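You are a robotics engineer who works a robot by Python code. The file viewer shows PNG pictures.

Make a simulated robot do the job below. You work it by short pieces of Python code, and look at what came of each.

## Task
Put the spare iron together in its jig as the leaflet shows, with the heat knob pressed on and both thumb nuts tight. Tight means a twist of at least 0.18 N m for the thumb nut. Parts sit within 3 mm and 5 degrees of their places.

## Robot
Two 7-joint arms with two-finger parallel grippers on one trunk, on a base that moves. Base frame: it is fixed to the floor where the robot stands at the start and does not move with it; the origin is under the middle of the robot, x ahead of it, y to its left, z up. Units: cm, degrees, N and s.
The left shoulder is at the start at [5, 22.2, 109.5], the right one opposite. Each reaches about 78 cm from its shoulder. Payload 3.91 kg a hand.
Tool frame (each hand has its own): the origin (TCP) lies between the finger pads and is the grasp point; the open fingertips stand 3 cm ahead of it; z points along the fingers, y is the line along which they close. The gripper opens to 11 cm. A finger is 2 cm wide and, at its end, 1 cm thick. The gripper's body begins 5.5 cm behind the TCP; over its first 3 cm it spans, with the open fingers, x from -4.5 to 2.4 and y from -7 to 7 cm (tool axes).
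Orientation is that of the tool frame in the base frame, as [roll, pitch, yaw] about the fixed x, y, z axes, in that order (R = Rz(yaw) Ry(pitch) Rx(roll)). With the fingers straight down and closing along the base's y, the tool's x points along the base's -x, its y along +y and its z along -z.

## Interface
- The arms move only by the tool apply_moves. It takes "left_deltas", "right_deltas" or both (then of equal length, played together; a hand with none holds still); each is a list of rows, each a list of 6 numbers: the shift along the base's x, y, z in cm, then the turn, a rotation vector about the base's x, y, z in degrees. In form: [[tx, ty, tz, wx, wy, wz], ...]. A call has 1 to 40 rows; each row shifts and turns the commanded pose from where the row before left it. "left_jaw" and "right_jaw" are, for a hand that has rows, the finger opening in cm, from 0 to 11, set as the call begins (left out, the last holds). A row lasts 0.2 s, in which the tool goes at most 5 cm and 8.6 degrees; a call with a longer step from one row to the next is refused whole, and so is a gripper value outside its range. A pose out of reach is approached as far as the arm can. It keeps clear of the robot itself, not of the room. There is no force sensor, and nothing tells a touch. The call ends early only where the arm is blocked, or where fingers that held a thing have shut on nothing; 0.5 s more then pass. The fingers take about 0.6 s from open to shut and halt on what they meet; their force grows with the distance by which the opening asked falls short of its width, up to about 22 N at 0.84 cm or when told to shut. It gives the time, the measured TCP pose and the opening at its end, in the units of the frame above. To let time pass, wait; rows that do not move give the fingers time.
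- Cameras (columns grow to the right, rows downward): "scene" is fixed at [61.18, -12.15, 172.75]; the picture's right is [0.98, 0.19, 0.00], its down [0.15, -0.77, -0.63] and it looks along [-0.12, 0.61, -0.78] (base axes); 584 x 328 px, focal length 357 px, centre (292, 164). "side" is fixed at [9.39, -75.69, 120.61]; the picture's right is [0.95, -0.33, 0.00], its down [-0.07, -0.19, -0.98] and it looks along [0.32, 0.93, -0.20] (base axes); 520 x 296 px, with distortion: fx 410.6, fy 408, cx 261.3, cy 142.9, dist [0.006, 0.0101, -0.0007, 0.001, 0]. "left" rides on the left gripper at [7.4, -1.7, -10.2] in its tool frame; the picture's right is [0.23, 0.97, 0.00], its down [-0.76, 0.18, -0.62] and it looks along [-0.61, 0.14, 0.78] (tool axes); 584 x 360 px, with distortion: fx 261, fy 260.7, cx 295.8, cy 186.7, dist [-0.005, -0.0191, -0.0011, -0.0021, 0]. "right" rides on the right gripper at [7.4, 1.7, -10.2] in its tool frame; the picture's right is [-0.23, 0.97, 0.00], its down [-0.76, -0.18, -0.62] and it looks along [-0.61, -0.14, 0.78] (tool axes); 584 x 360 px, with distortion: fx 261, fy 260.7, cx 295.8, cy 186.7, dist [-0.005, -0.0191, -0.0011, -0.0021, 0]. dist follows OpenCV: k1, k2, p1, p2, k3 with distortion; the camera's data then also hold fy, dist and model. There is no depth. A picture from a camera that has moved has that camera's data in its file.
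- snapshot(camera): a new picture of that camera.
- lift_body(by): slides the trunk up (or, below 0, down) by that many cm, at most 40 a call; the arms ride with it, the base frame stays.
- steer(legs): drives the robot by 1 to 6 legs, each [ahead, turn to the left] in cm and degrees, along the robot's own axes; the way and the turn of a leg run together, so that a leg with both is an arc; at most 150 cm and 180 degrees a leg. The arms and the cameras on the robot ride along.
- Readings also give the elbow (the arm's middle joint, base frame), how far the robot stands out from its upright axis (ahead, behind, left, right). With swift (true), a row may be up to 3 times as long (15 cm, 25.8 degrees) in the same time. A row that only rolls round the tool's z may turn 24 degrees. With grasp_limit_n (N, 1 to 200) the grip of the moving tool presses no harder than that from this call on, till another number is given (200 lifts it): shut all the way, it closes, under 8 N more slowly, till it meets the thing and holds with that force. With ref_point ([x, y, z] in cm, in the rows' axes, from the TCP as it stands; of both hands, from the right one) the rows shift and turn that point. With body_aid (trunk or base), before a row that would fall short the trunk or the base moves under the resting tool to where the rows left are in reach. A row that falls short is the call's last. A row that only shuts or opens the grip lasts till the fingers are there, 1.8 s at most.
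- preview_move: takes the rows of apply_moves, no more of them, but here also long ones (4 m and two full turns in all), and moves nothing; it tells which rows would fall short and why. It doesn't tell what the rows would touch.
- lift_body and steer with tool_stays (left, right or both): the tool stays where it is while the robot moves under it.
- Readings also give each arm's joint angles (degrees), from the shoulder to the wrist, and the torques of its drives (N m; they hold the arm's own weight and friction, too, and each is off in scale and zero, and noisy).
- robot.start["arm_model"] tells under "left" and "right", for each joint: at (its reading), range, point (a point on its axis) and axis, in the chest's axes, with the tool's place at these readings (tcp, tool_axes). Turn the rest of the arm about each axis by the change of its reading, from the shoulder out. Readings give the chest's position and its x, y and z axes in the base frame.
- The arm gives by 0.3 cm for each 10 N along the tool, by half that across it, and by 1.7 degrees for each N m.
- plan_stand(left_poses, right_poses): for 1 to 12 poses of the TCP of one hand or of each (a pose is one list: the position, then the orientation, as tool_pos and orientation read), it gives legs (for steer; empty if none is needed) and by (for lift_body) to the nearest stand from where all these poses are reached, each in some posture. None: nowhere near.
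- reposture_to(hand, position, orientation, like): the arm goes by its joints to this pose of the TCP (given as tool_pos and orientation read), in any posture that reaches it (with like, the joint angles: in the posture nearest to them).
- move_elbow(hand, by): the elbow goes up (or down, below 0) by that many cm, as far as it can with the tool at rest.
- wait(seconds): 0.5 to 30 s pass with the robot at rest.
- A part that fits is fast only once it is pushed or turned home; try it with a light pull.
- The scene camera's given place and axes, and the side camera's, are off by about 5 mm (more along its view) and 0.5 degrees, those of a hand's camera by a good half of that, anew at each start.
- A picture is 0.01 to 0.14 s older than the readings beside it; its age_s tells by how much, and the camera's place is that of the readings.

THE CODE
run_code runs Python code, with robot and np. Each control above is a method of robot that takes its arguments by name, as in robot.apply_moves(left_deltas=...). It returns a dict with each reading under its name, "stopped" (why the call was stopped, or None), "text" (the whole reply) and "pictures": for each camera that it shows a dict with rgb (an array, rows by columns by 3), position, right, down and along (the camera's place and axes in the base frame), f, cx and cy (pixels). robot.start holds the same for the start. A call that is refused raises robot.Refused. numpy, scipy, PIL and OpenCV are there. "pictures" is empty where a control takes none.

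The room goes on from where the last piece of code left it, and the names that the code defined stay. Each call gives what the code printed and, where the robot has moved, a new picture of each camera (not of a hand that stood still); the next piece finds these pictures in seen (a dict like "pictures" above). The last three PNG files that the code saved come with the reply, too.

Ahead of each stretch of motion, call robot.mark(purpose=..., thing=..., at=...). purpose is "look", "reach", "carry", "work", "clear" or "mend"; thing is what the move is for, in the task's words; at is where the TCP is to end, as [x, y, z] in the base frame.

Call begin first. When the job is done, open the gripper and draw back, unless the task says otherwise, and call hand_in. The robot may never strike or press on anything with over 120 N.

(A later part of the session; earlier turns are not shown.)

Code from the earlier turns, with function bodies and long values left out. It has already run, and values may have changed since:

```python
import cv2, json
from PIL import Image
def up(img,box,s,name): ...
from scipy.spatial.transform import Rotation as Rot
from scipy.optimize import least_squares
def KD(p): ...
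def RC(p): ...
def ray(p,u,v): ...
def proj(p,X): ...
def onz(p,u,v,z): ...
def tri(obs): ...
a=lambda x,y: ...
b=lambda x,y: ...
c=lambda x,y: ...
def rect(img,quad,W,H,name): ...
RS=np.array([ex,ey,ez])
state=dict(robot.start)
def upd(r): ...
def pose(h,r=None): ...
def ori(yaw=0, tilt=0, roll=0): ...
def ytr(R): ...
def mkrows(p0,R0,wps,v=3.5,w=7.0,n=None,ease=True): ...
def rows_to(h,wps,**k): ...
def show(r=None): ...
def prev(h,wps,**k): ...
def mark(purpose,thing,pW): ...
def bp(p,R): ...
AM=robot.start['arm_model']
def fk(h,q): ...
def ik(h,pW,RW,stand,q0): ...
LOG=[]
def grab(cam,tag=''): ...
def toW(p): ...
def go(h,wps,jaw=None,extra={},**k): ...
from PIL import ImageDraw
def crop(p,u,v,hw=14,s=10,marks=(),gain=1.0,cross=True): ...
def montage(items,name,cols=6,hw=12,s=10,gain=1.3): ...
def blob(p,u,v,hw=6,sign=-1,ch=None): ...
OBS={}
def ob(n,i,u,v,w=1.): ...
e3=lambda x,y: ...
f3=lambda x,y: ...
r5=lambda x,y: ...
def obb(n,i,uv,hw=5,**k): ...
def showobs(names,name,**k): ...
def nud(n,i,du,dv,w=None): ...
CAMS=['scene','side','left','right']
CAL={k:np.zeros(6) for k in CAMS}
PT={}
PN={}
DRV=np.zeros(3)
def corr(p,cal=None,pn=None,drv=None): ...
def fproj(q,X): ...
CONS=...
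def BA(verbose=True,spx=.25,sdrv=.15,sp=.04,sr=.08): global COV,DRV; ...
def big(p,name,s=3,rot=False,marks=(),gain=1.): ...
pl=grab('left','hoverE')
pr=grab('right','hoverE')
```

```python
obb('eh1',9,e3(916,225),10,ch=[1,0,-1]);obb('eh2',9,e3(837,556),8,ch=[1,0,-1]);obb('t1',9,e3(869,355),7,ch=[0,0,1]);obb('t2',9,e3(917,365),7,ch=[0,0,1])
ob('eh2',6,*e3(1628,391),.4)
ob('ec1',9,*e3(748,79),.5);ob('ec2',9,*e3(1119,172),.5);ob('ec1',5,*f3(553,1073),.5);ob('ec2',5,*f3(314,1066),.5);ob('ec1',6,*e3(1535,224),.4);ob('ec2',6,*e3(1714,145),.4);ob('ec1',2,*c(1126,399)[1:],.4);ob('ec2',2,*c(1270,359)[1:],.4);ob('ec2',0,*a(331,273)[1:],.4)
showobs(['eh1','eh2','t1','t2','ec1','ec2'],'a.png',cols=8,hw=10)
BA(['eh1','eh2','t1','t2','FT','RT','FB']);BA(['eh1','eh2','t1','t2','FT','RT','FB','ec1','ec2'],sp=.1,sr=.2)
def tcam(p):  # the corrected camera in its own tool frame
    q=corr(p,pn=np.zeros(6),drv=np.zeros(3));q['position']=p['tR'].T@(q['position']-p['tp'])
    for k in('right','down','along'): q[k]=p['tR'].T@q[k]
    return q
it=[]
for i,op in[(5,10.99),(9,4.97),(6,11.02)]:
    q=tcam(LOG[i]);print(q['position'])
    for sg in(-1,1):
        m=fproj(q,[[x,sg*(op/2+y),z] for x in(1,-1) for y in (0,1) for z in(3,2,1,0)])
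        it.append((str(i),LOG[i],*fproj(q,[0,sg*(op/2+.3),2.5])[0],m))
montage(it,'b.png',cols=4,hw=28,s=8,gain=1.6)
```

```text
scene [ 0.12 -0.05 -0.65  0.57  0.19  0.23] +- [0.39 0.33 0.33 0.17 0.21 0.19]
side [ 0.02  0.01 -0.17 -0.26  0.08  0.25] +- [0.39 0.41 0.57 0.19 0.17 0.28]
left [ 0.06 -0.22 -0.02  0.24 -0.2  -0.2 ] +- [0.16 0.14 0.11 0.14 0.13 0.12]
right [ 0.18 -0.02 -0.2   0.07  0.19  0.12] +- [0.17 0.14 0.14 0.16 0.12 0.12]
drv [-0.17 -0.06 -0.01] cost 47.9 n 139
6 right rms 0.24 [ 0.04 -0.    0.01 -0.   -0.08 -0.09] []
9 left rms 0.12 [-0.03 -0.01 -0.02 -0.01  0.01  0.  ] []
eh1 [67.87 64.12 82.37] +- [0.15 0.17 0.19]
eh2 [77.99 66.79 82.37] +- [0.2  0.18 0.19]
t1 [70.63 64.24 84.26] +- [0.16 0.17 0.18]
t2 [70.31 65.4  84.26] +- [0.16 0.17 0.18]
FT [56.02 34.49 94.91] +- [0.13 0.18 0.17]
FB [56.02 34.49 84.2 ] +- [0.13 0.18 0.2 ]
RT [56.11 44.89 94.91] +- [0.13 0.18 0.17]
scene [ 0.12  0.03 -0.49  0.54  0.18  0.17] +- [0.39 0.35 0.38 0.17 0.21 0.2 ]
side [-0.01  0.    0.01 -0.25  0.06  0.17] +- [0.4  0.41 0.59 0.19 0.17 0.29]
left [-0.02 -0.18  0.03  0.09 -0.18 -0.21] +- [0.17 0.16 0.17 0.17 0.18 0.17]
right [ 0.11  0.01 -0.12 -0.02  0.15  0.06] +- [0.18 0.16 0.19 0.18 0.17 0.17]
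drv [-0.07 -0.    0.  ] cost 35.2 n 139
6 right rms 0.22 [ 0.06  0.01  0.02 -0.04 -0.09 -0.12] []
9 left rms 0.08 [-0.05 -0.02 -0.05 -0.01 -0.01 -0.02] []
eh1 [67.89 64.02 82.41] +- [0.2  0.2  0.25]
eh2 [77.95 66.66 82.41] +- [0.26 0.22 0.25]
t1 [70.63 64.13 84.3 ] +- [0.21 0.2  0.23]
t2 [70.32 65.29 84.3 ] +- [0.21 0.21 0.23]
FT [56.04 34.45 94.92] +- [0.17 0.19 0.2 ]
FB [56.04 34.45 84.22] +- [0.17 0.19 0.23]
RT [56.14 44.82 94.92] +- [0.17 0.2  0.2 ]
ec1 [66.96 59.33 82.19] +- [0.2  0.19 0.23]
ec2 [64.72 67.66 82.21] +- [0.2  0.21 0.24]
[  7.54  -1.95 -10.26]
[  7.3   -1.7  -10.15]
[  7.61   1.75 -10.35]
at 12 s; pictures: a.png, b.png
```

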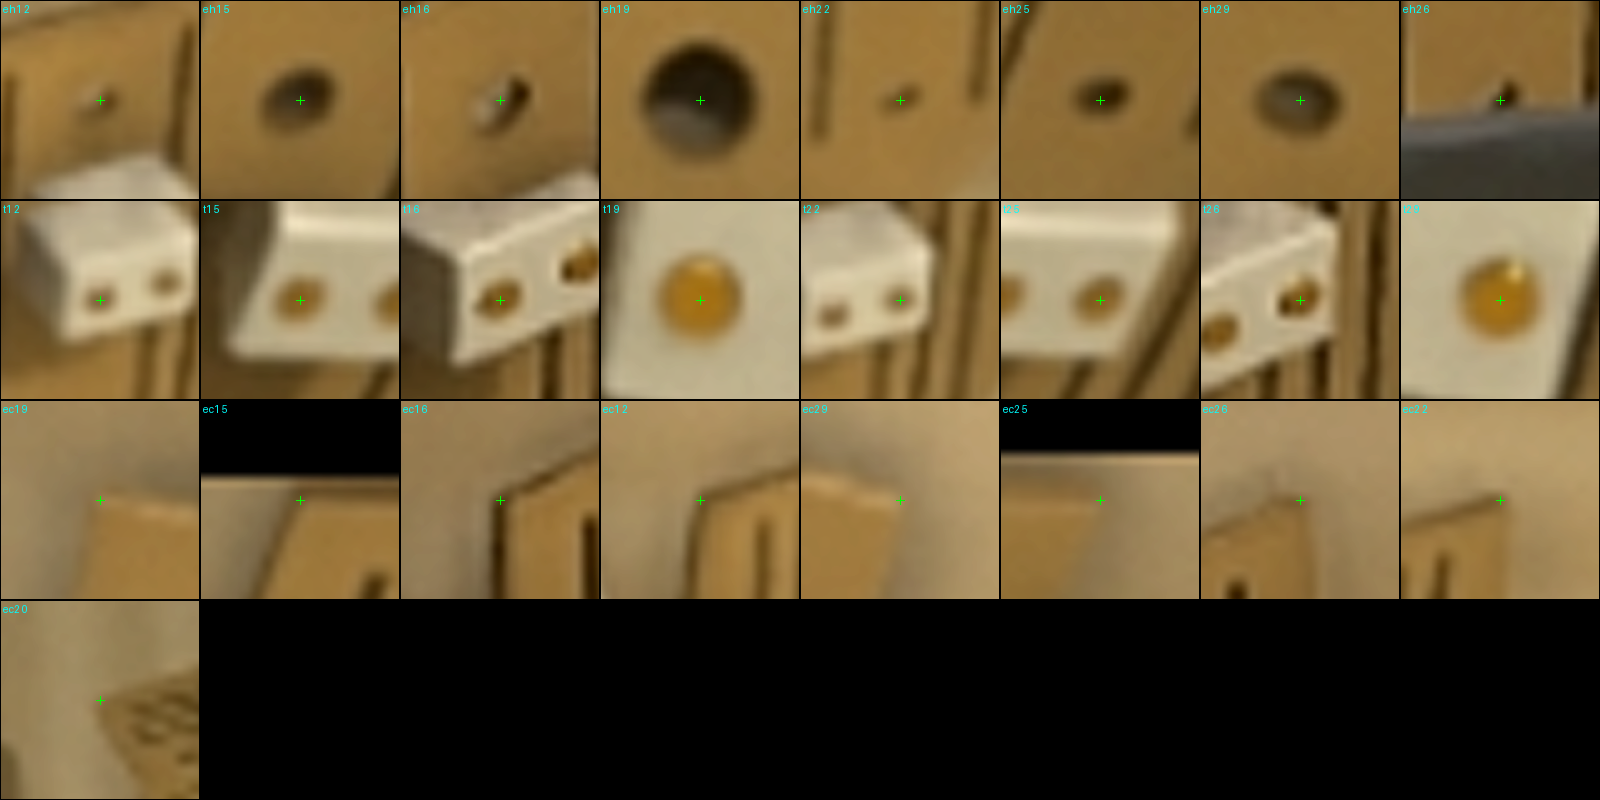

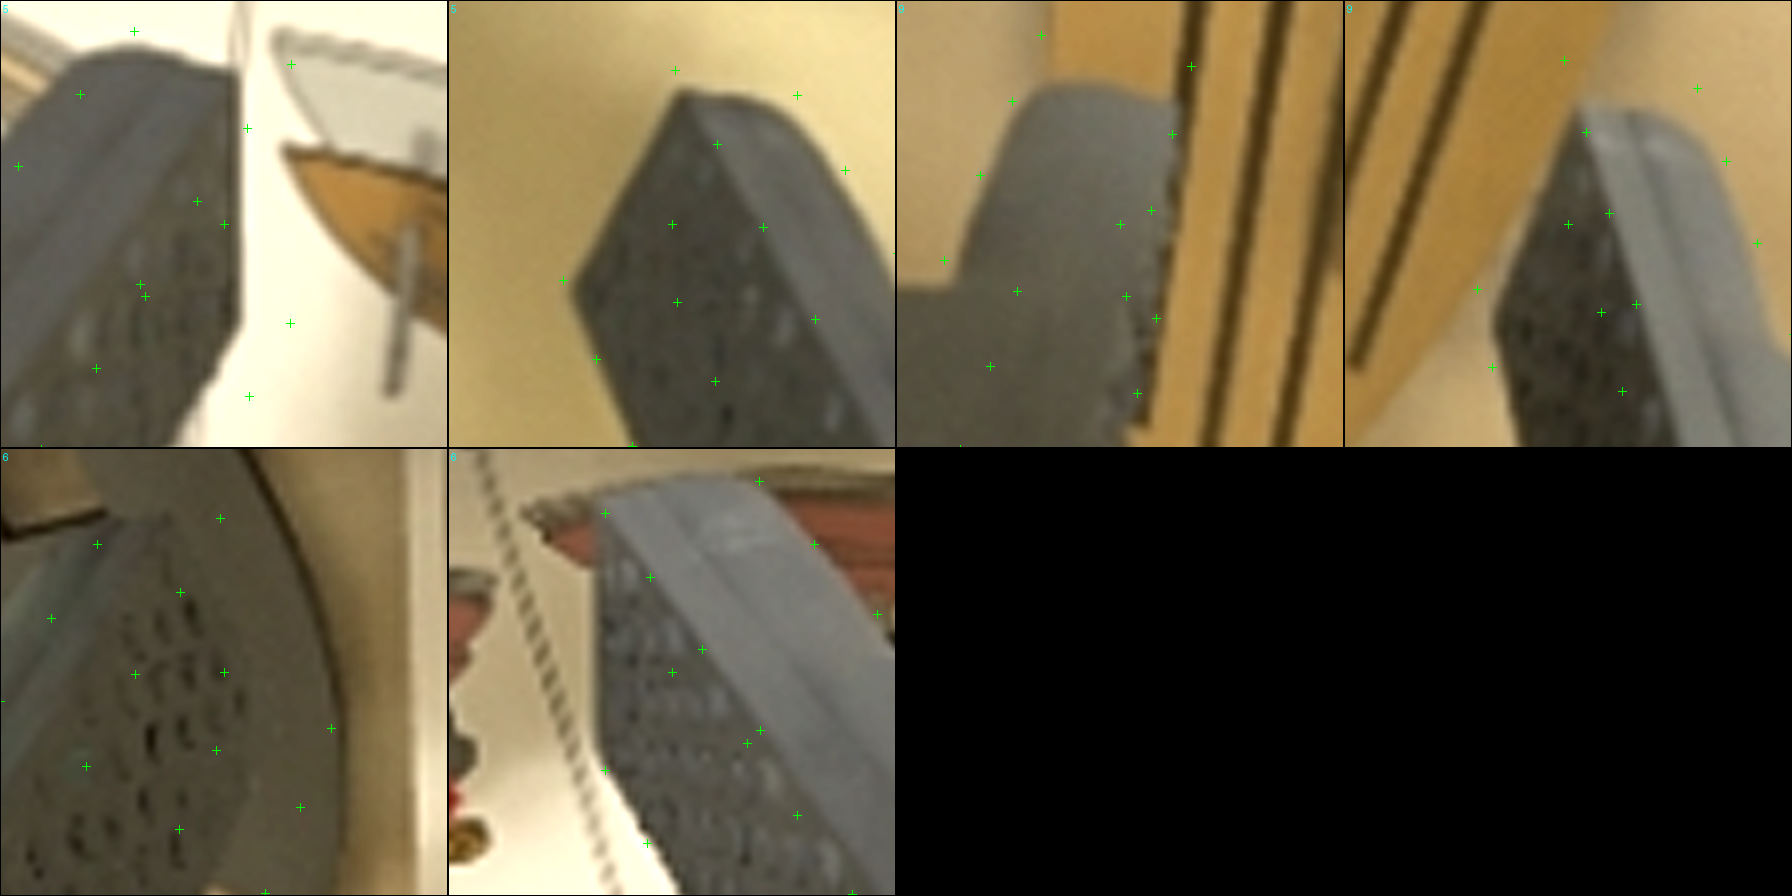

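```python
for p in LOG:
    if 'tp' in p:
        R=RC(p);print(p['i'],p['cam'],'tcp',p['tp'],ytr(p['tR']),'cam in tool',p['tR'].T@(p['position']-p['tp']),np.round((R@p['tR']).ravel(),4).tolist())
def fkW(h,r=None):
    r=r or state
    a_,b_,_=fk(h,r[h+'_joint angles']);C=np.array(r['chest axes']).T
    return RS@(C@a_+r['chest position']),RS@C@b_
for h in('left','right'):
    p,R=fkW(h);print(h,p,ytr(R))
for k in range(3):
    r=robot.snapshot(camera='left');print(r['text'],r['pictures']['left']['position'],list(r.keys()))
print(seen['left']['position'])
```

```text
2 left tcp [ 43.04  31.09 112.01] [-18.8  -0.   -0. ] cam in tool [  7.46  -1.69 -10.27] [0.2271, 0.9739, -0.0002, -0.7615, 0.1774, -0.6233, -0.607, 0.1417, 0.7819]
3 right tcp [ 33.27  -8.23 111.88] [-18.8  -0.   -0.1] cam in tool [  7.37   1.74 -10.33] [-0.2264, 0.974, -0.003, -0.761, -0.1788, -0.6236, -0.608, -0.1389, 0.7817]
4 left tcp [ 43.46  10.11 107.94] [-18.6  32.   -0. ] cam in tool [  7.18  -1.91 -10.35] [0.2273, 0.9738, 0.0, -0.7618, 0.1778, -0.6229, -0.6066, 0.1416, 0.7823]
5 left tcp [ 60.64  49.39 107.94] [-1.1 31.8  0. ] cam in tool [  7.43  -1.9  -10.4 ] [0.2281, 0.9736, -0.0023, -0.7612, 0.1769, -0.6239, -0.607, 0.144, 0.7815]
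6 right tcp [ 56.2   29.06 111.88] [-1.1 -0.   0.1] cam in tool [  7.57   1.63 -10.25] [-0.2267, 0.974, 0.0012, -0.761, -0.1763, -0.6243, -0.6079, -0.1424, 0.7812]
9 left tcp [70.14 64.28 91.99] [14.5  0.3  0.3] cam in tool [  7.19  -1.65 -10.29] [0.2266, 0.974, -0.0003, -0.7624, 0.1772, -0.6223, -0.6061, 0.1413, 0.7828]
10 right tcp [ 56.19  29.02 111.89] [-1.1 -0.   0.1] cam in tool [  7.57   1.63 -10.25] [-0.2269, 0.9739, 0.0011, -0.7606, -0.1765, -0.6248, -0.6083, -0.1426, 0.7808]
left [70.24 64.36 92.02] [14.51  0.29  0.28]
right [ 56.16  28.96 111.89] [-1.08  0.04  0.09]
taken [ 40.56  78.05 102.23] ['stopped', 'text', 'taken', 'pictures']
taken [ 40.56  78.05 102.23] ['stopped', 'text', 'taken', 'pictures']
taken [ 40.56  78.05 102.23] ['stopped', 'text', 'taken', 'pictures']
[ 40.56  78.05 102.23]
at 12 s; pictures: none, as the robot has not moved
```

```python
C0={'chest position':[-0.03,0,109.51],'chest axes':np.eye(3)}
C1={'chest position':[12.35,32.32,109.46],'chest axes':[[0.9527,0.3039,0.0001],[-0.3039,0.9527,-0.0002],[-0.0002,0.0002,1.0]]}
print(state['chest position'],state['chest axes'],state['robot x, y, heading'])
Q={2:(C0,AM['left']['at']),3:(C0,AM['right']['at']),4:(C0,[-3.1,133.1,26.1,132.6,106.8,-55.7,60.3]),5:(C1,[-3.2,133.1,26.1,132.5,107.0,-55.7,60.1]),6:(C1,[108.7,6.3,-69.1,90.7,-69.6,111.4,-88.2]),9:(state,state['left_joint angles']),10:(state,state['right_joint angles'])}
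MT={'left':np.array([7.4,-1.72,-10.25]),'right':np.array([7.4,1.72,-10.25])}
for i,(C,q) in Q.items():
    p=LOG[i];h=p['cam'];p['fk'],R=fkW(h,{**C,h+'_joint angles':q});ci=p['position']-p['tR']@MT[h]
    print(i,h,'fk',p['fk'],ytr(R),'read-fk',p['tp']-p['fk'],'cam-fk',ci-p['fk'])
```

```text
[12.36, 32.3, 109.46] [[0.9528, 0.3035, 0.0002], [-0.3035, 0.9528, 0.0], [-0.0002, 0.0, 1.0]] [12.18, 32.37, 17.7]
2 left fk [ 42.96  31.09 112.05] [-18.79   0.01  -0.01] read-fk [ 0.07 -0.   -0.04] cam-fk [ 0.03  0.04 -0.02]
3 right fk [ 33.11  -8.08 111.97] [-18.79   0.     0.03] read-fk [ 0.16 -0.15 -0.09] cam-fk [ 0.2  -0.14 -0.01]
4 left fk [ 43.46   9.98 108.09] [-18.68  32.02   0.06] read-fk [-0.    0.13 -0.15] cam-fk [ 0.06 -0.09  0.05]
5 left fk [ 60.51  49.33 108.  ] [-0.99 31.85 -0.03] read-fk [ 0.13  0.07 -0.06] cam-fk [ 0.02 -0.11  0.05]
6 right fk [ 56.17  28.94 111.9 ] [-1.12 -0.06  0.11] read-fk [ 0.03  0.11 -0.02] cam-fk [-0.14  0.02 -0.02]
9 left fk [70.24 64.36 92.02] [14.51  0.29  0.28] read-fk [-0.11 -0.08 -0.03] cam-fk [0.08 0.04 0.01]
10 right fk [ 56.16  28.96 111.89] [-1.08  0.04  0.09] read-fk [ 0.03  0.06 -0.  ] cam-fk [-0.14 -0.02 -0.  ]
at 12 s; pictures: none, as the robot has not moved
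```

```python
RM={'left':RC(LOG[2])@LOG[2]['tR']}
def mountR(sg):
    al=np.array([-7.4,-sg*1.725,0]);al=al/np.linalg.norm(al)*.6233;al[2]=.782;al/=np.linalg.norm(al)
    ri=np.array([-sg*.227,.9739,0]);ri-=al*(ri@al);ri/=np.linalg.norm(ri);return np.array([ri,np.cross(al,ri),al])
RM={'left':mountR(-1),'right':mountR(1)};print(np.round(RM['left'],4).tolist())
def fuse(p):
    h=p['cam'];p['read']=p['tp'].copy();p['cpos']=p['position'].copy()
    p['tR']=RC(p).T@RM[h]
    p['tp']=(p['read']+p['fk']+p['cpos']-p['tR']@MT[h])/3;p['position']=p['tp']+p['tR']@MT[h]
for i in Q: fuse(LOG[i])
def grab(cam,tag=''):
    r=robot.snapshot(camera=cam); p=toW(r['pictures'][cam]); p['cam']=cam; p['tag']=tag
    if cam in('left','right'):
        p['tp'],p['tR']=pose(cam);p['fk']=fkW(cam)[0];p['op']=state[cam+'_opening'];fuse(p)
        print('pic',len(LOG),cam,'fused',p['tp'],ytr(p['tR']),'fk',p['fk'],'cmd',CMD[cam][0],ytr(CMD[cam][1]));p['cmd']=CMD[cam]
    else: print('pic',len(LOG),cam)
    LOG.append(p); p['i']=len(LOG)-1
    return p
FING=[]
def fing(h,op,sg,sx,u,v): FING.append((h,op,sg,sx,u,v))
T_=lambda k,x,y:(it[k][2]+(x-224)/8,it[k][3]+(y-224)/8)
fing('left',10.99,-1,1,*T_(0,240,74));fing('left',10.99,-1,-1,*T_(0,243,323));fing('left',10.99,1,1,*T_(1,235,89));fing('left',10.99,1,-1,*T_(1,120,293))
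fing('left',4.99,-1,1,*T_(2,285,102));fing('left',4.99,1,1,*T_(3,235,100));fing('left',4.99,1,-1,*T_(3,148,322))
fing('right',11,1,1,*T_(5,144,44));fing('right',11,1,-1,*T_(5,144,302))
montage([('3',LOG[3],200,168),('3',LOG[3],400,125,[f_[4:] for f_ in FING[-2:]])],'a.png',cols=2,hw=28,s=10,gain=1.6)
```

```text
[[0.227, 0.9739, -0.0], [-0.7616, 0.1775, -0.6233], [-0.607, 0.1415, 0.782]]
at 12 s; pictures: a.png
```

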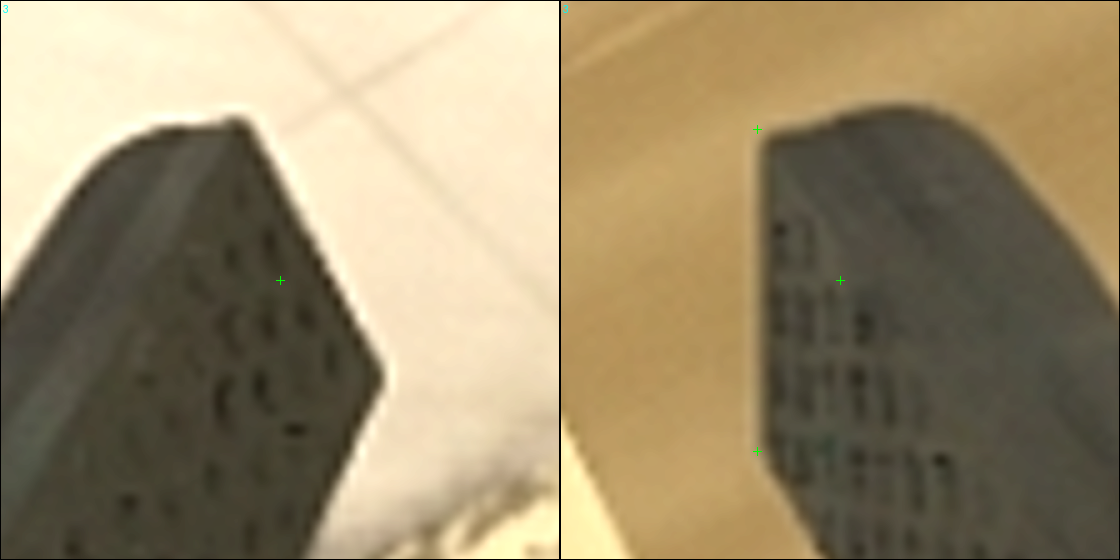

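```python
FING[-2:]=[]
fing('right',11,-1,1,200+(243-280)/10,168+(113-280)/10);fing('right',11,-1,-1,200+(388-280)/10,168+(378-280)/10)
fing('right',11,1,1,400+(760-840)/10,125+(135-280)/10);fing('right',11,1,-1,400+(759-840)/10,125+(455-280)/10)
def toolcam(h,cal=None):
    cal=CAL[h] if cal is None else cal
    q={k:LOG[2][k] for k in('f','fy','cx','cy','dist')};R=RM[h];q['position']=MT[h]+R.T@cal[:3]
    q['right'],q['down'],q['along']=Rot.from_rotvec(np.radians(cal[3:])).as_matrix()@R;return q
def fres(T):
    qs={h:toolcam(h,T['cal'][CAMS.index(h)]) for h in('left','right')};w,dy,z=T['pad']
    return np.concatenate([(fproj(qs[h],[sx*w,sg*(op/2+dy),z])[0]-[u,v])/.5 for h,op,sg,sx,u,v in FING]+[(T['pad']-[1,0,3])/[.1,.05,.1]])
import inspect
PT['pad']=np.array([1.,0,3]);FREE=['pad'];CONS.append(fres)
def BA(verbose=True,spx=.25,sdrv=.15,sp=.05,sr=.05,last=3):
    global DRV
    names=[n for n in OBS if len(OBS[n])>=2 or n in FREE];pics=sorted({i for n in names for i in OBS[n]});hp=[i for i in pics if 'tp' in LOG[i]]
    for n in names:
        if n not in PT: PT[n]=tri([(corr(LOG[i]),u,v) for i,(u,v,w) in OBS[n].items()])[0]
    idx={i:[k for k,n in enumerate(names) if i in OBS[n]] for i in pics};uv={i:np.array([OBS[names[k]][i] for k in idx[i]]) for i in pics}
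    names=names+[n for n in FREE if n not in names]
    x0=np.concatenate([CAL[k] for k in CAMS]+[DRV]+[PN.get(i,np.zeros(6)) for i in hp]+[PT[n] for n in names])
    def un(x): return x[:24].reshape(4,6),x[24:27],x[27:27+6*len(hp)].reshape(-1,6),x[27+6*len(hp):].reshape(-1,3)
    cache={}
    def f(x,det=False):
        cal,d,pn,X=un(x);res=[];D={}
        for i in pics:
            A=(cal[CAMS.index(LOG[i]['cam'])],pn[hp.index(i)] if i in hp else np.zeros(6),d);key=(i,b''.join(z.tobytes() for z in A));key2=key+(X[idx[i]].tobytes(),)
            if key not in cache: cache[key]=corr(LOG[i],*A)
            if key2 not in cache: cache[key2]=fproj(cache[key],X[idx[i]])-uv[i][:,:2]
            e=cache[key2];D[i]=e;res.append((e*uv[i][:,2:]/spx).ravel())
        if det: return D
        res+=[(cal[:2]/[.5,.5,.8,.5,.5,.5]).ravel(),(cal[2:]/[.25,.25,.35,.3,.3,.3]).ravel(),d/sdrv,(pn/[sp,sp,sp,sr,sr,sr]).ravel()]
        T=dict(zip(names,X));T['cal']=cal
        return np.concatenate(res+[np.ravel(c_(T)) for c_ in CONS])
    r=least_squares(f,x0,loss='soft_l1',f_scale=2.5,max_nfev=25,x_scale='jac',ftol=1e-5)
    cal,DRV,pn,X=un(r.x);sd=un(np.sqrt(np.diag(np.linalg.inv(r.jac.T@r.jac))))
    for k,c_ in zip(CAMS,cal): CAL[k]=c_
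    PN.update(zip(hp,pn));PT.update(zip(names,X))
    for k,c_,s_ in list(zip(CAMS,cal,sd[0]))[2:]: print(k,c_,'+-',s_)
    print('drv',DRV,'cost',round(2*r.cost,1),'n',len(r.fun)-len(x0))
    for i,e in f(r.x,True).items():
        bad=[(names[idx[i][k]],np.round(e[k],1)) for k in range(len(e)) if np.linalg.norm(e[k])*uv[i][k,2]>.6]
        if verbose is True or bad or i in pics[-last:]: print(i,LOG[i]['cam'],'rms',round(float(np.sqrt((e**2).mean())),2),PN.get(i,''),bad)
    for n,x_,s_ in zip(names,X,sd[3]):
        if verbose is True or n in verbose: print(n,x_,'+-',s_)
del OBS['eh2'][6]
BA();print(fres({'cal':[CAL[k] for k in CAMS],'pad':PT['pad']}))
q=corr(LOG[9]);z=PT['eh1'][2];u,v,_=OBS['eh1'][9]
print('hole dia',np.linalg.norm(onz(q,u-5.8,v,z)-onz(q,u+5.8,v,z)))
for xy in[(853,313),(952,333),(933,404),(838,384)]: print(onz(q,*e3(*xy),PT['t1'][2]-.1))
```

```text
left [-0.03 -0.23  0.15  0.17 -0.25 -0.16] +- [0.03 0.06 0.08 0.12 0.1  0.08]
right [ 0.21 -0.   -0.    0.03  0.15  0.15] +- [0.03 0.06 0.08 0.13 0.09 0.07]
drv [0.   0.02 0.  ] cost 43.8 n 159
0 scene rms 0.29  []
1 side rms 0.19  []
2 left rms 0.22 [ 0.03 -0.02  0.04 -0.01 -0.02 -0.01] []
3 right rms 0.16 [-0.03  0.02 -0.01  0.    0.02  0.03] []
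4 left rms 0.2 [ 0.   -0.   -0.02  0.    0.02  0.  ] []
5 left rms 0.19 [-0.02  0.02  0.    0.01  0.01  0.01] []
6 right rms 0.22 [ 0.02 -0.01  0.01 -0.   -0.02 -0.03] []
9 left rms 0.09 [-0.01 -0.01 -0.01 -0.   -0.   -0.  ] []
nut1 [61.8  14.85 83.4 ] +- [0.09 0.07 0.13]
nut2 [54.74  0.77 83.4 ] +- [0.1  0.1  0.13]
h1 [50.21 20.95 87.99] +- [0.07 0.06 0.11]
h2 [60.55 19.94 88.  ] +- [0.08 0.06 0.11]
red1 [55.25 65.43 84.94] +- [0.12 0.19 0.23]
red2 [55.06 61.24 84.94] +- [0.12 0.17 0.23]
red3 [54.83 55.07 84.94] +- [0.12 0.14 0.23]
dh1 [63.7   5.46 82.63] +- [0.11 0.1  0.14]
eh1 [67.89 64.01 82.37] +- [0.08 0.06 0.17]
eh2 [77.92 66.66 82.37] +- [0.14 0.08 0.17]
t1 [70.6  64.11 84.3 ] +- [0.09 0.06 0.15]
t2 [70.29 65.27 84.3 ] +- [0.09 0.07 0.15]
tip [56.17 27.76 83.93] +- [0.1  0.07 0.17]
corner [46.27 -4.09 81.85] +- [0.11 0.12 0.15]
leafBR [66.27 14.35 82.55] +- [0.13 0.09 0.16]
leafBL [65.85 56.21 82.56] +- [0.17 0.19 0.29]
dc1 [61.32  9.89 82.4 ] +- [0.12 0.09 0.16]
dc2 [61.48  0.97 82.43] +- [0.13 0.12 0.16]
dtip [80.18  5.72 82.57] +- [0.18 0.12 0.19]
FT [56.18 34.51 94.8 ] +- [0.08 0.06 0.12]
FB [56.18 34.51 84.1 ] +- [0.08 0.06 0.15]
RT [56.25 44.89 94.8 ] +- [0.07 0.07 0.12]
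RB [56.25 44.89 84.1 ] +- [0.07 0.07 0.15]
ec1 [66.96 59.33 82.19] +- [0.08 0.05 0.14]
ec2 [64.72 67.62 82.21] +- [0.07 0.09 0.16]
pad [0.97 0.07 2.94] +- [0.01 0.02 0.08]
[ 0.28 -1.14  0.12  0.94 -0.5  -0.5   0.29  0.3  -0.04  0.33 -0.2   0.28 -0.02 -0.38  0.36  0.58 -0.4  -0.43 -0.19  0.03  0.31 -0.05 -0.29  1.39 -0.64]
hole dia 0.8316954756392664
[69.87 63.32 84.2 ]
[69.22 65.61 84.2 ]
[71.04 66.13 84.2 ]
[71.65 63.78 84.2 ]
at 12 s; pictures: none, as the robot has not moved
```

```python
CMD={'left':(LOG[9]['tp'].copy(),ori(14.45,0.03,0)),'right':(LOG[10]['tp'].copy(),ori(-1.1,0,0))}
def rows_to(h,wps,**k): return mkrows(*CMD[h],wps,**k)
def go(h,wps,jaw=None,extra={},**k):
    rows=rows_to(h,wps,**k); kw={h+'_deltas':rows}; kw.update(extra)
    if jaw is not None: kw[h+'_jaw']=jaw
    r=upd(robot.apply_moves(**kw)); CMD[h]=(np.array(wps[-1][0],float),wps[-1][1])
    if r['stopped'] or 'short' in r['text']: print('STOPPED',r['text'])
    return r
def jaw(h,w,**extra):
    r=upd(robot.apply_moves(**{h+'_deltas':[[0]*6],h+'_jaw':w},**extra));print('opening',r[h+'_opening'],r['stopped']);return r
def hd(a_): return np.array([np.cos(np.radians(a_)),np.sin(np.radians(a_)),0])
G=np.array([70.45,64.69,85.72])+.42*hd(14.8)
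mark('reach','heating element',G)
go('left',[(G,ori(14.8))],v=2.0);show()
pl=grab('left','preE');big(pl,'a.png',marks=fproj(corr(pl),[PT[n] for n in['eh1','eh2','t1','t2','ec1','ec2']]))
```

```text
t 13.5 stopped None
left [70.97 64.76 85.78] [14.5  0.2  0.3] open 4.97 elbow [ 46.65  69.6  119.8 ] 
   q [-56.4, 133.6, 24.1, 83.4, 122.0, -56.8, 29.4] tau [13.27, 3.87, 3.69, -2.42, -0.05, -0.08, 0.01]
right [ 56.21  29.01 111.89] [-1.1 -0.   0.1] open 11.02 elbow [ 54.48   2.15 119.66] 
   q [108.7, 6.2, -69.1, 90.7, -69.6, 111.4, -88.2] tau [11.92, 1.95, 6.54, -1.64, 0.04, -0.01, 0.1]
pic 11 left fused [70.89 64.76 85.72] [14.46  0.05  0.22] fk [70.84 64.8  85.71] cmd [70.86 64.8  85.72] [14.8 -0.   0. ]
at 13 s; pictures: scene, left, side, a.png
```

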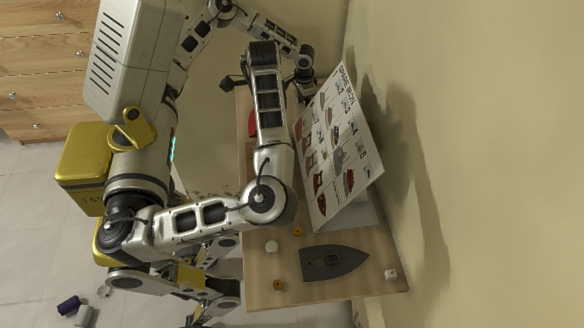

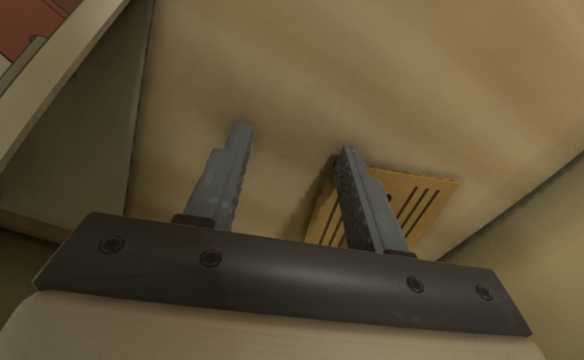

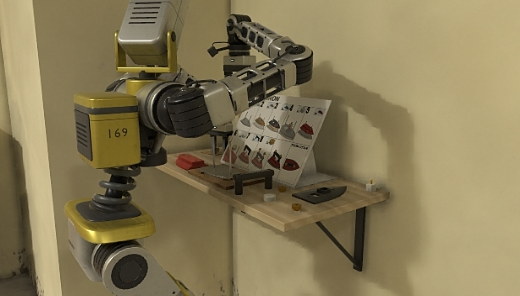

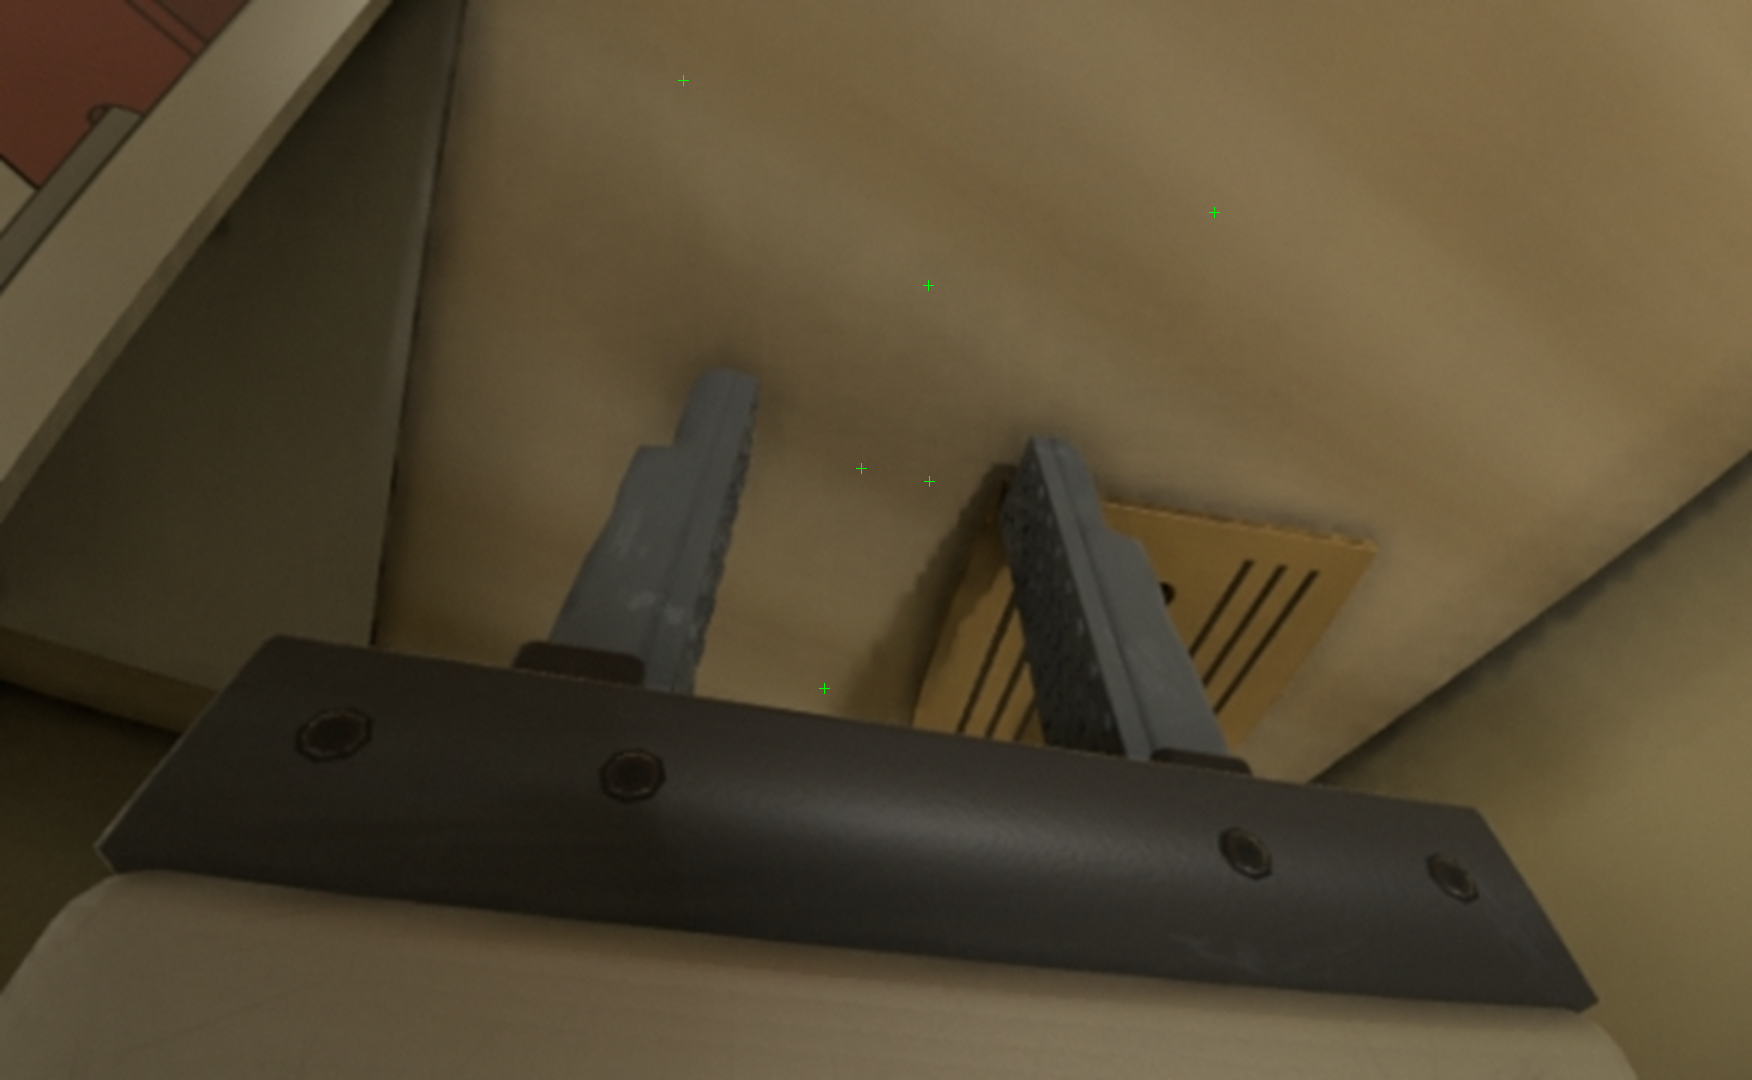

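```python
pl=grab('left','moved');pr=grab('right','moved');ps=grab('scene','moved');pd=grab('side','moved')
big(pr,'a.png')
q=corr(pl)
for xy in[(1375,546),(1163,592),(1105,502)]: print(onz(q,*e3(*xy),82.3))
print(np.abs(pl['rgb'].astype(int)-LOG[11]['rgb']).mean())
up(pd['rgb'],(160,90,400,240),6,'b.png')
print(state['text'])
```

```text
pic 12 left fused [70.89 64.76 85.72] [14.46  0.05  0.22] fk [70.84 64.8  85.71] cmd [70.86 64.8  85.72] [14.8 -0.   0. ]
pic 13 right fused [ 56.14  28.96 111.89] [-1.1   0.07  0.02] fk [ 56.14  28.95 111.88] cmd [ 56.13  28.97 111.89] [-1.1 -0.   0. ]
pic 14 scene
pic 15 side
[68.34 75.53 82.3 ]
[71.53 72.22 82.3 ]
[70.14 69.5  82.3 ]
5.259915651953323
clock: 13.5
left_tool_pos: [46.31, 84.18, 85.78]
left_orientation: [179.7, 0.2, -146.7]
left_opening: 4.97
left_joint angles: [-56.4, 133.6, 24.1, 83.4, 122.0, -56.8, 29.4]
left_joint torques: [13.27, 3.87, 3.69, -2.42, -0.05, -0.08, 0.01]
left_elbow: [21.73, 80.92, 119.8]
right_tool_pos: [43.86, 45.58, 111.89]
right_orientation: [179.9, 0.0, -162.3]
right_opening: 11.02
right_joint angles: [108.7, 6.2, -69.1, 90.7, -69.6, 111.4, -88.2]
right_joint torques: [11.92, 1.95, 6.54, -1.64, 0.04, -0.01, 0.1]
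right_elbow: [50.88, 19.59, 119.66]
left joints allow a turn about the tool's z of: [200.0, -150.0]
trunk travel left (down, up): [-33.7, 14.6]
robot x, y, heading: [12.18, 32.37, 17.7]
stands out: [52.7, 29.3, 50.1, 29.6]
chest position: [12.37, 32.3, 109.46]
chest axes: [[0.9528, 0.3035, 0.0], [-0.3035, 0.9528, 0.0], [0.0, 0.0, 1.0]]
at 13 s; pictures: a.png, b.png
```

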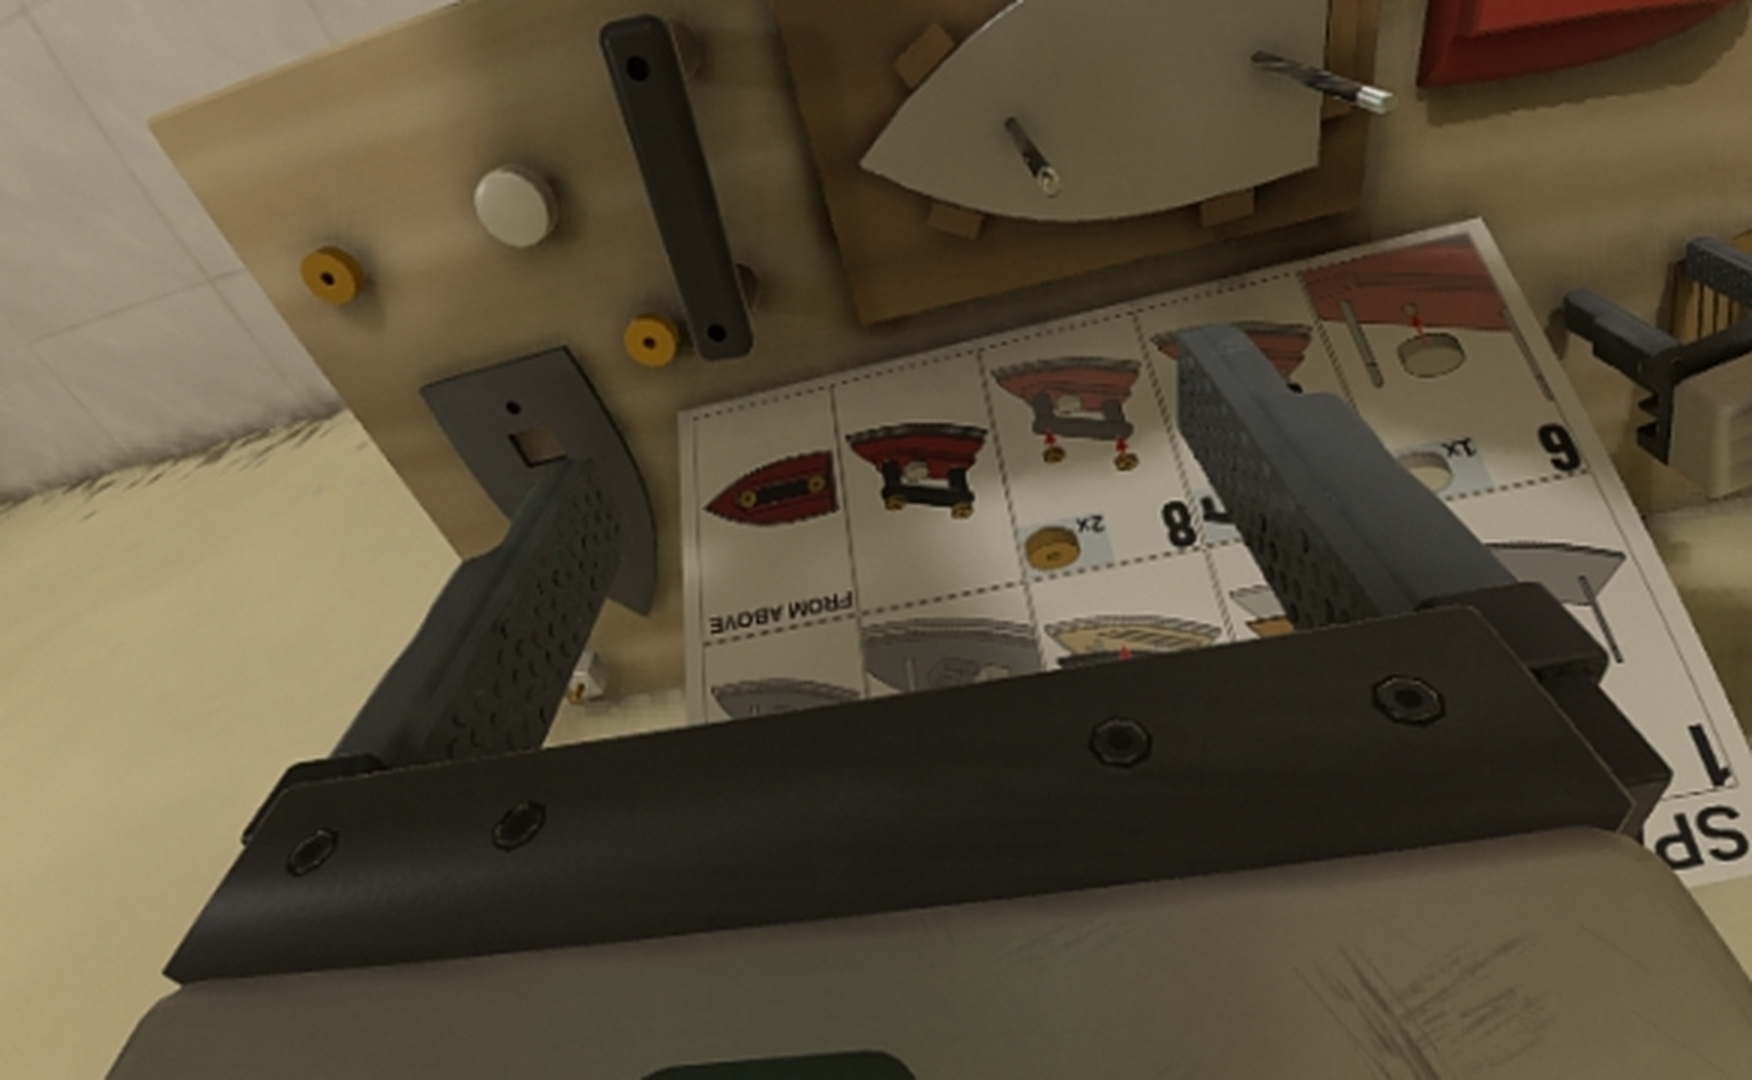

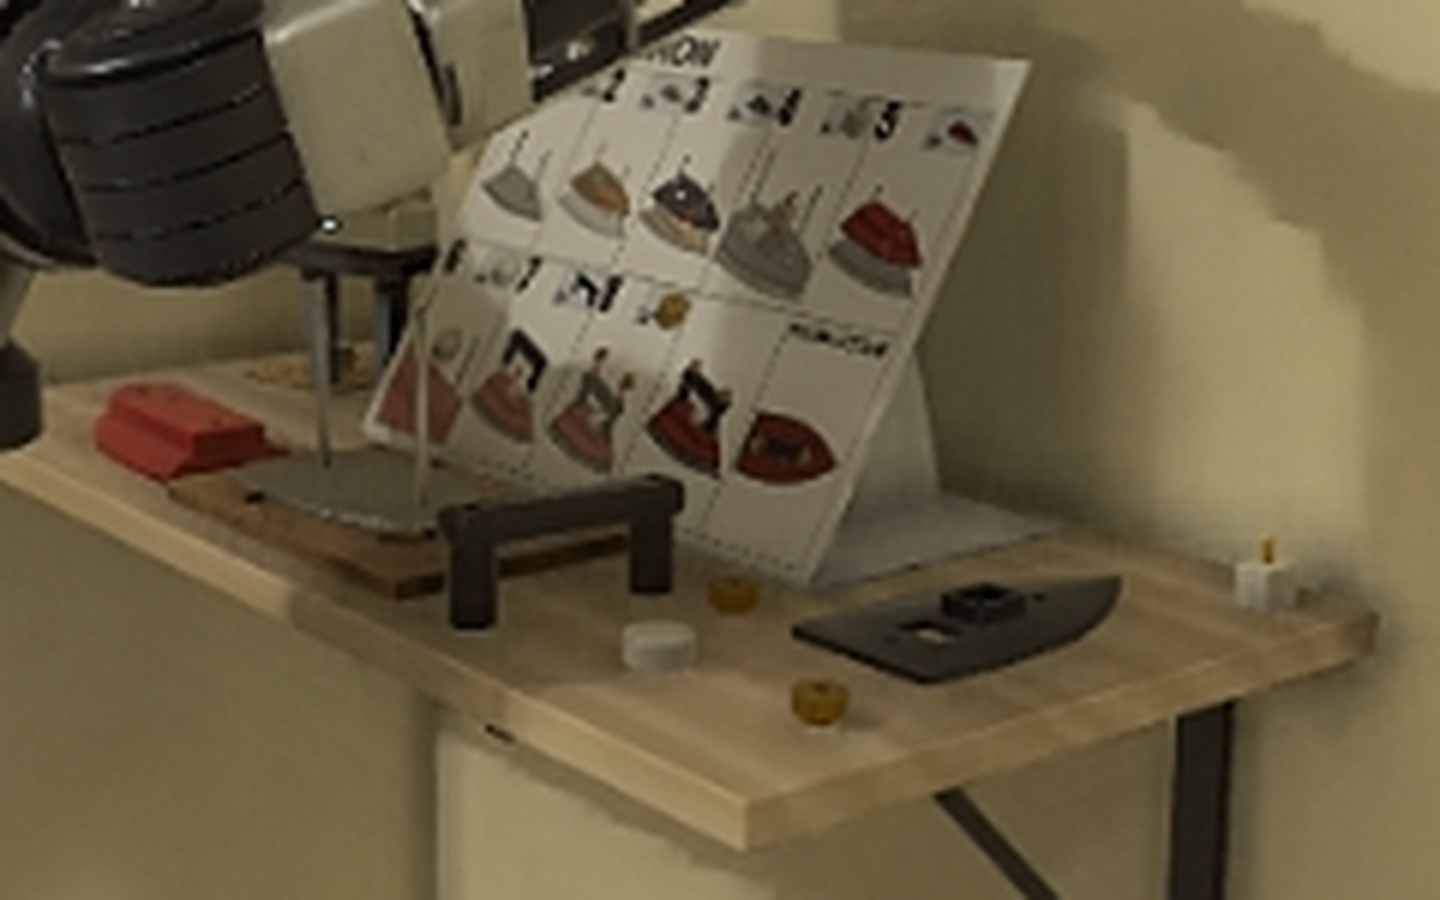

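```python
G2=G+[3.62,7.91,0]
mark('mend','heating element',G2)
go('left',[(G+[.2,.6,3.2],ori(14.8)),(G2+[0,0,3.4],ori(14.8))],v=2.8);show()
pl=grab('left','hoverE2');big(pl,'a.png',marks=fproj(corr(pl),[PT[n]+[3.62,7.91,0] for n in['eh1','eh2','t1','t2','ec1','ec2']]))
```

```text
t 15.3 stopped None
left [74.54 72.79 89.31] [15.   0.1  0.2] open 4.97 elbow [ 47.34  69.41 117.64] 
   q [-62.5, 133.0, 29.4, 60.1, 128.1, -68.2, 11.6] tau [13.21, 4.63, 3.65, -3.43, 0.09, -0.11, -0.08]
right [ 56.2   29.01 111.89] [-1.1 -0.   0.1] open 11.02 elbow [ 54.48   2.15 119.66] 
   q [108.7, 6.3, -69.1, 90.7, -69.6, 111.4, -88.2] tau [11.95, 1.58, 6.71, -1.52, 0.0, 0.01, 0.13]
pic 16 left fused [74.52 72.71 89.2 ] [15.04  0.04  0.25] fk [74.53 72.68 89.14] cmd [74.48 72.71 89.12] [14.8 -0.   0. ]
at 15 s; pictures: scene, left, side, a.png
```

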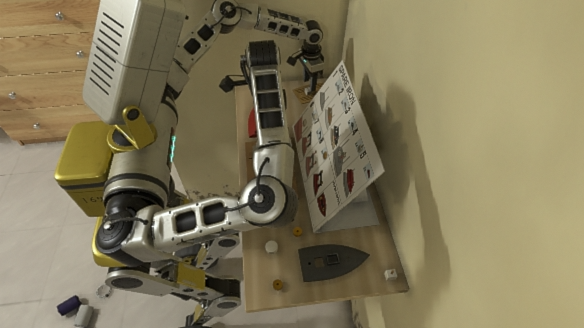

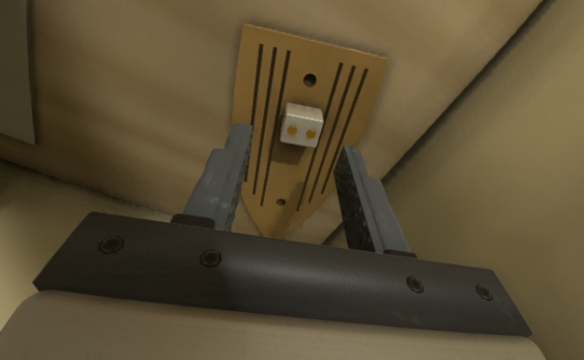

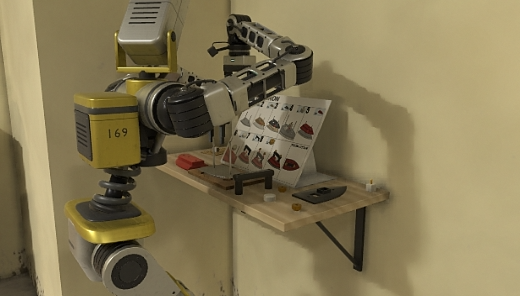

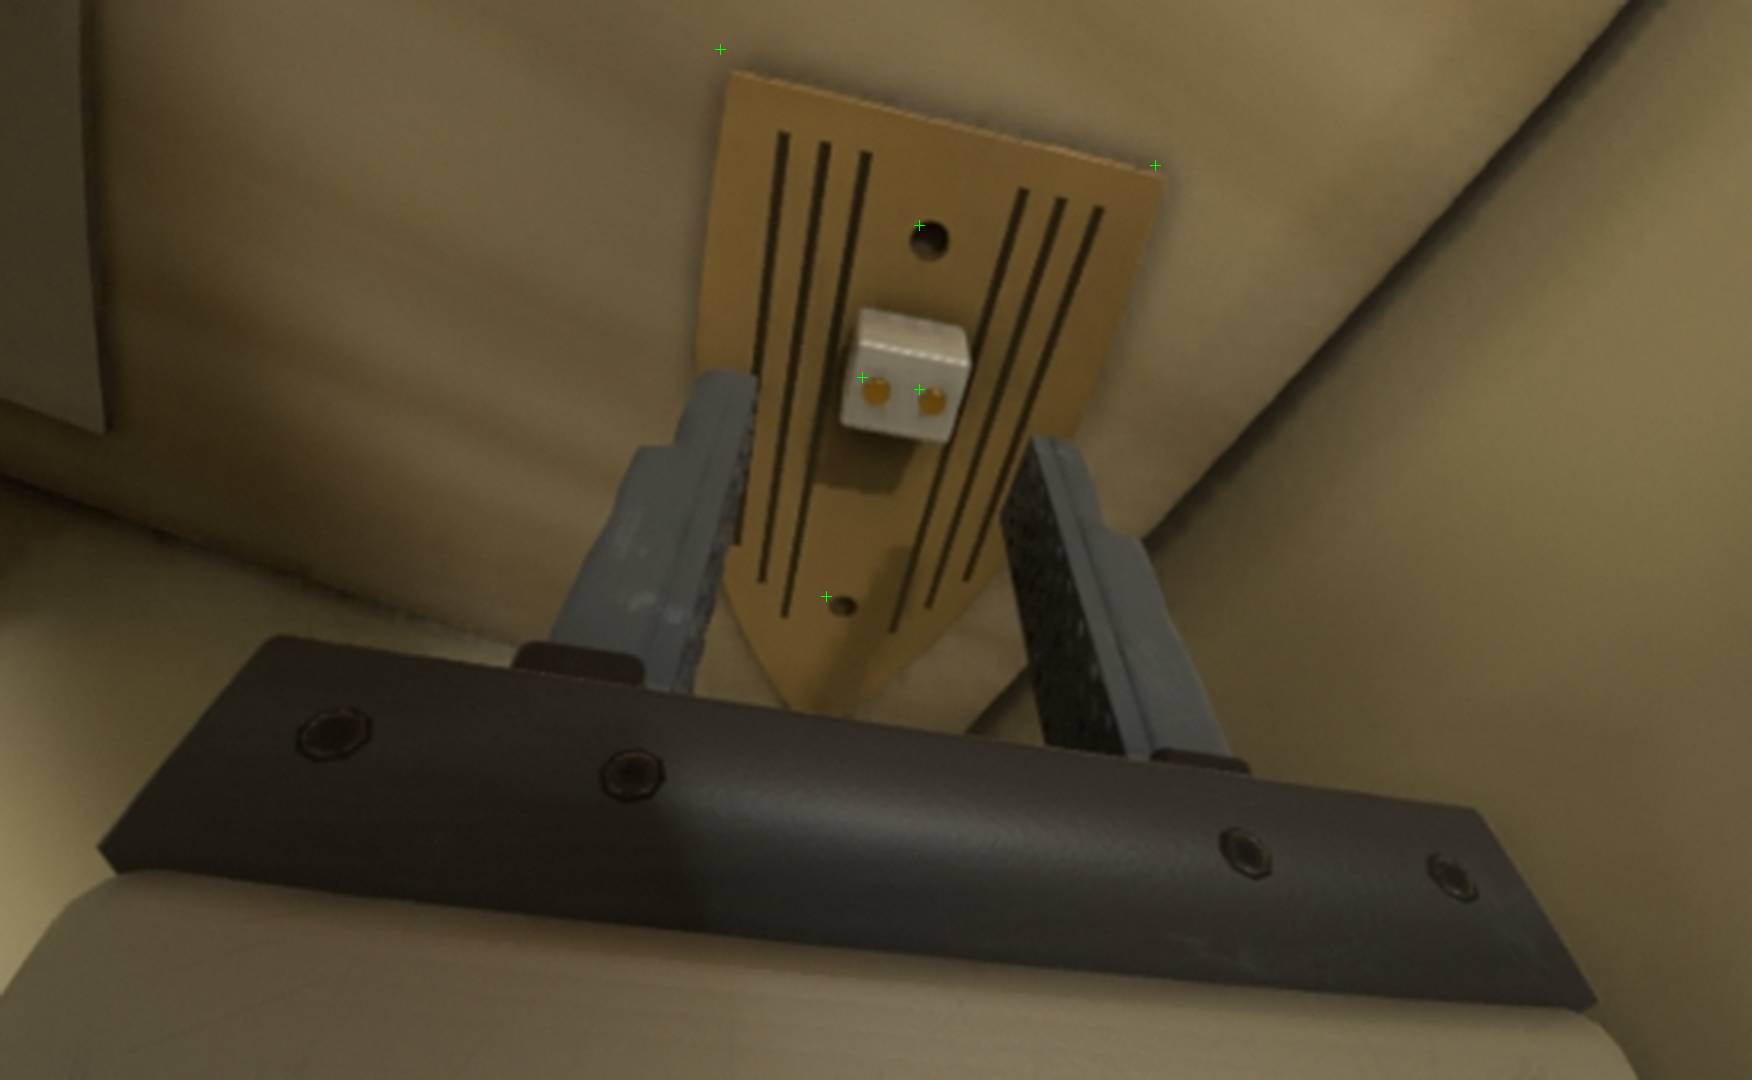

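```python
q=corr(pl)
U16=dict(eh1=blob(pl,*e3(929,241),11,ch=[1,0,-1]),eh2=blob(pl,*e3(842,606),8,ch=[1,0,-1]),t1=blob(pl,*e3(876,391),8,ch=[0,0,1]),t2=blob(pl,*e3(932,402),8,ch=[0,0,1]))
E={n:onz(q,*uv,PT[n][2]) for n,uv in U16.items()};print(E)
d=E['eh2']-E['eh1'];yw=np.degrees(np.arctan2(d[1],d[0]));print(np.linalg.norm(d),yw)
G=(E['t1']+E['t2'])/2+.42*hd(yw);G[2]=85.7;print(G)
mark('reach','heating element',G)
go('left',[(G,ori(yw))],v=2.0)
pl=grab('left','preE2');big(pl,'a.png',marks=fproj(corr(pl),list(E.values())))
```

```text
{'eh1': array([71.66, 72.26, 82.37]), 'eh2': array([81.64, 75.21, 82.37]), 't1': array([74.38, 72.43, 84.3 ]), 't2': array([74.05, 73.59, 84.3 ])}
10.408718833474154 16.44110106341703
[74.62 73.13 85.7 ]
pic 17 left fused [74.65 73.12 85.78] [16.38  0.03  0.14] fk [74.71 73.13 85.79] cmd [74.62 73.13 85.7 ] [16.44 -0.    0.  ]
at 16 s; pictures: scene, left, side, a.png
```

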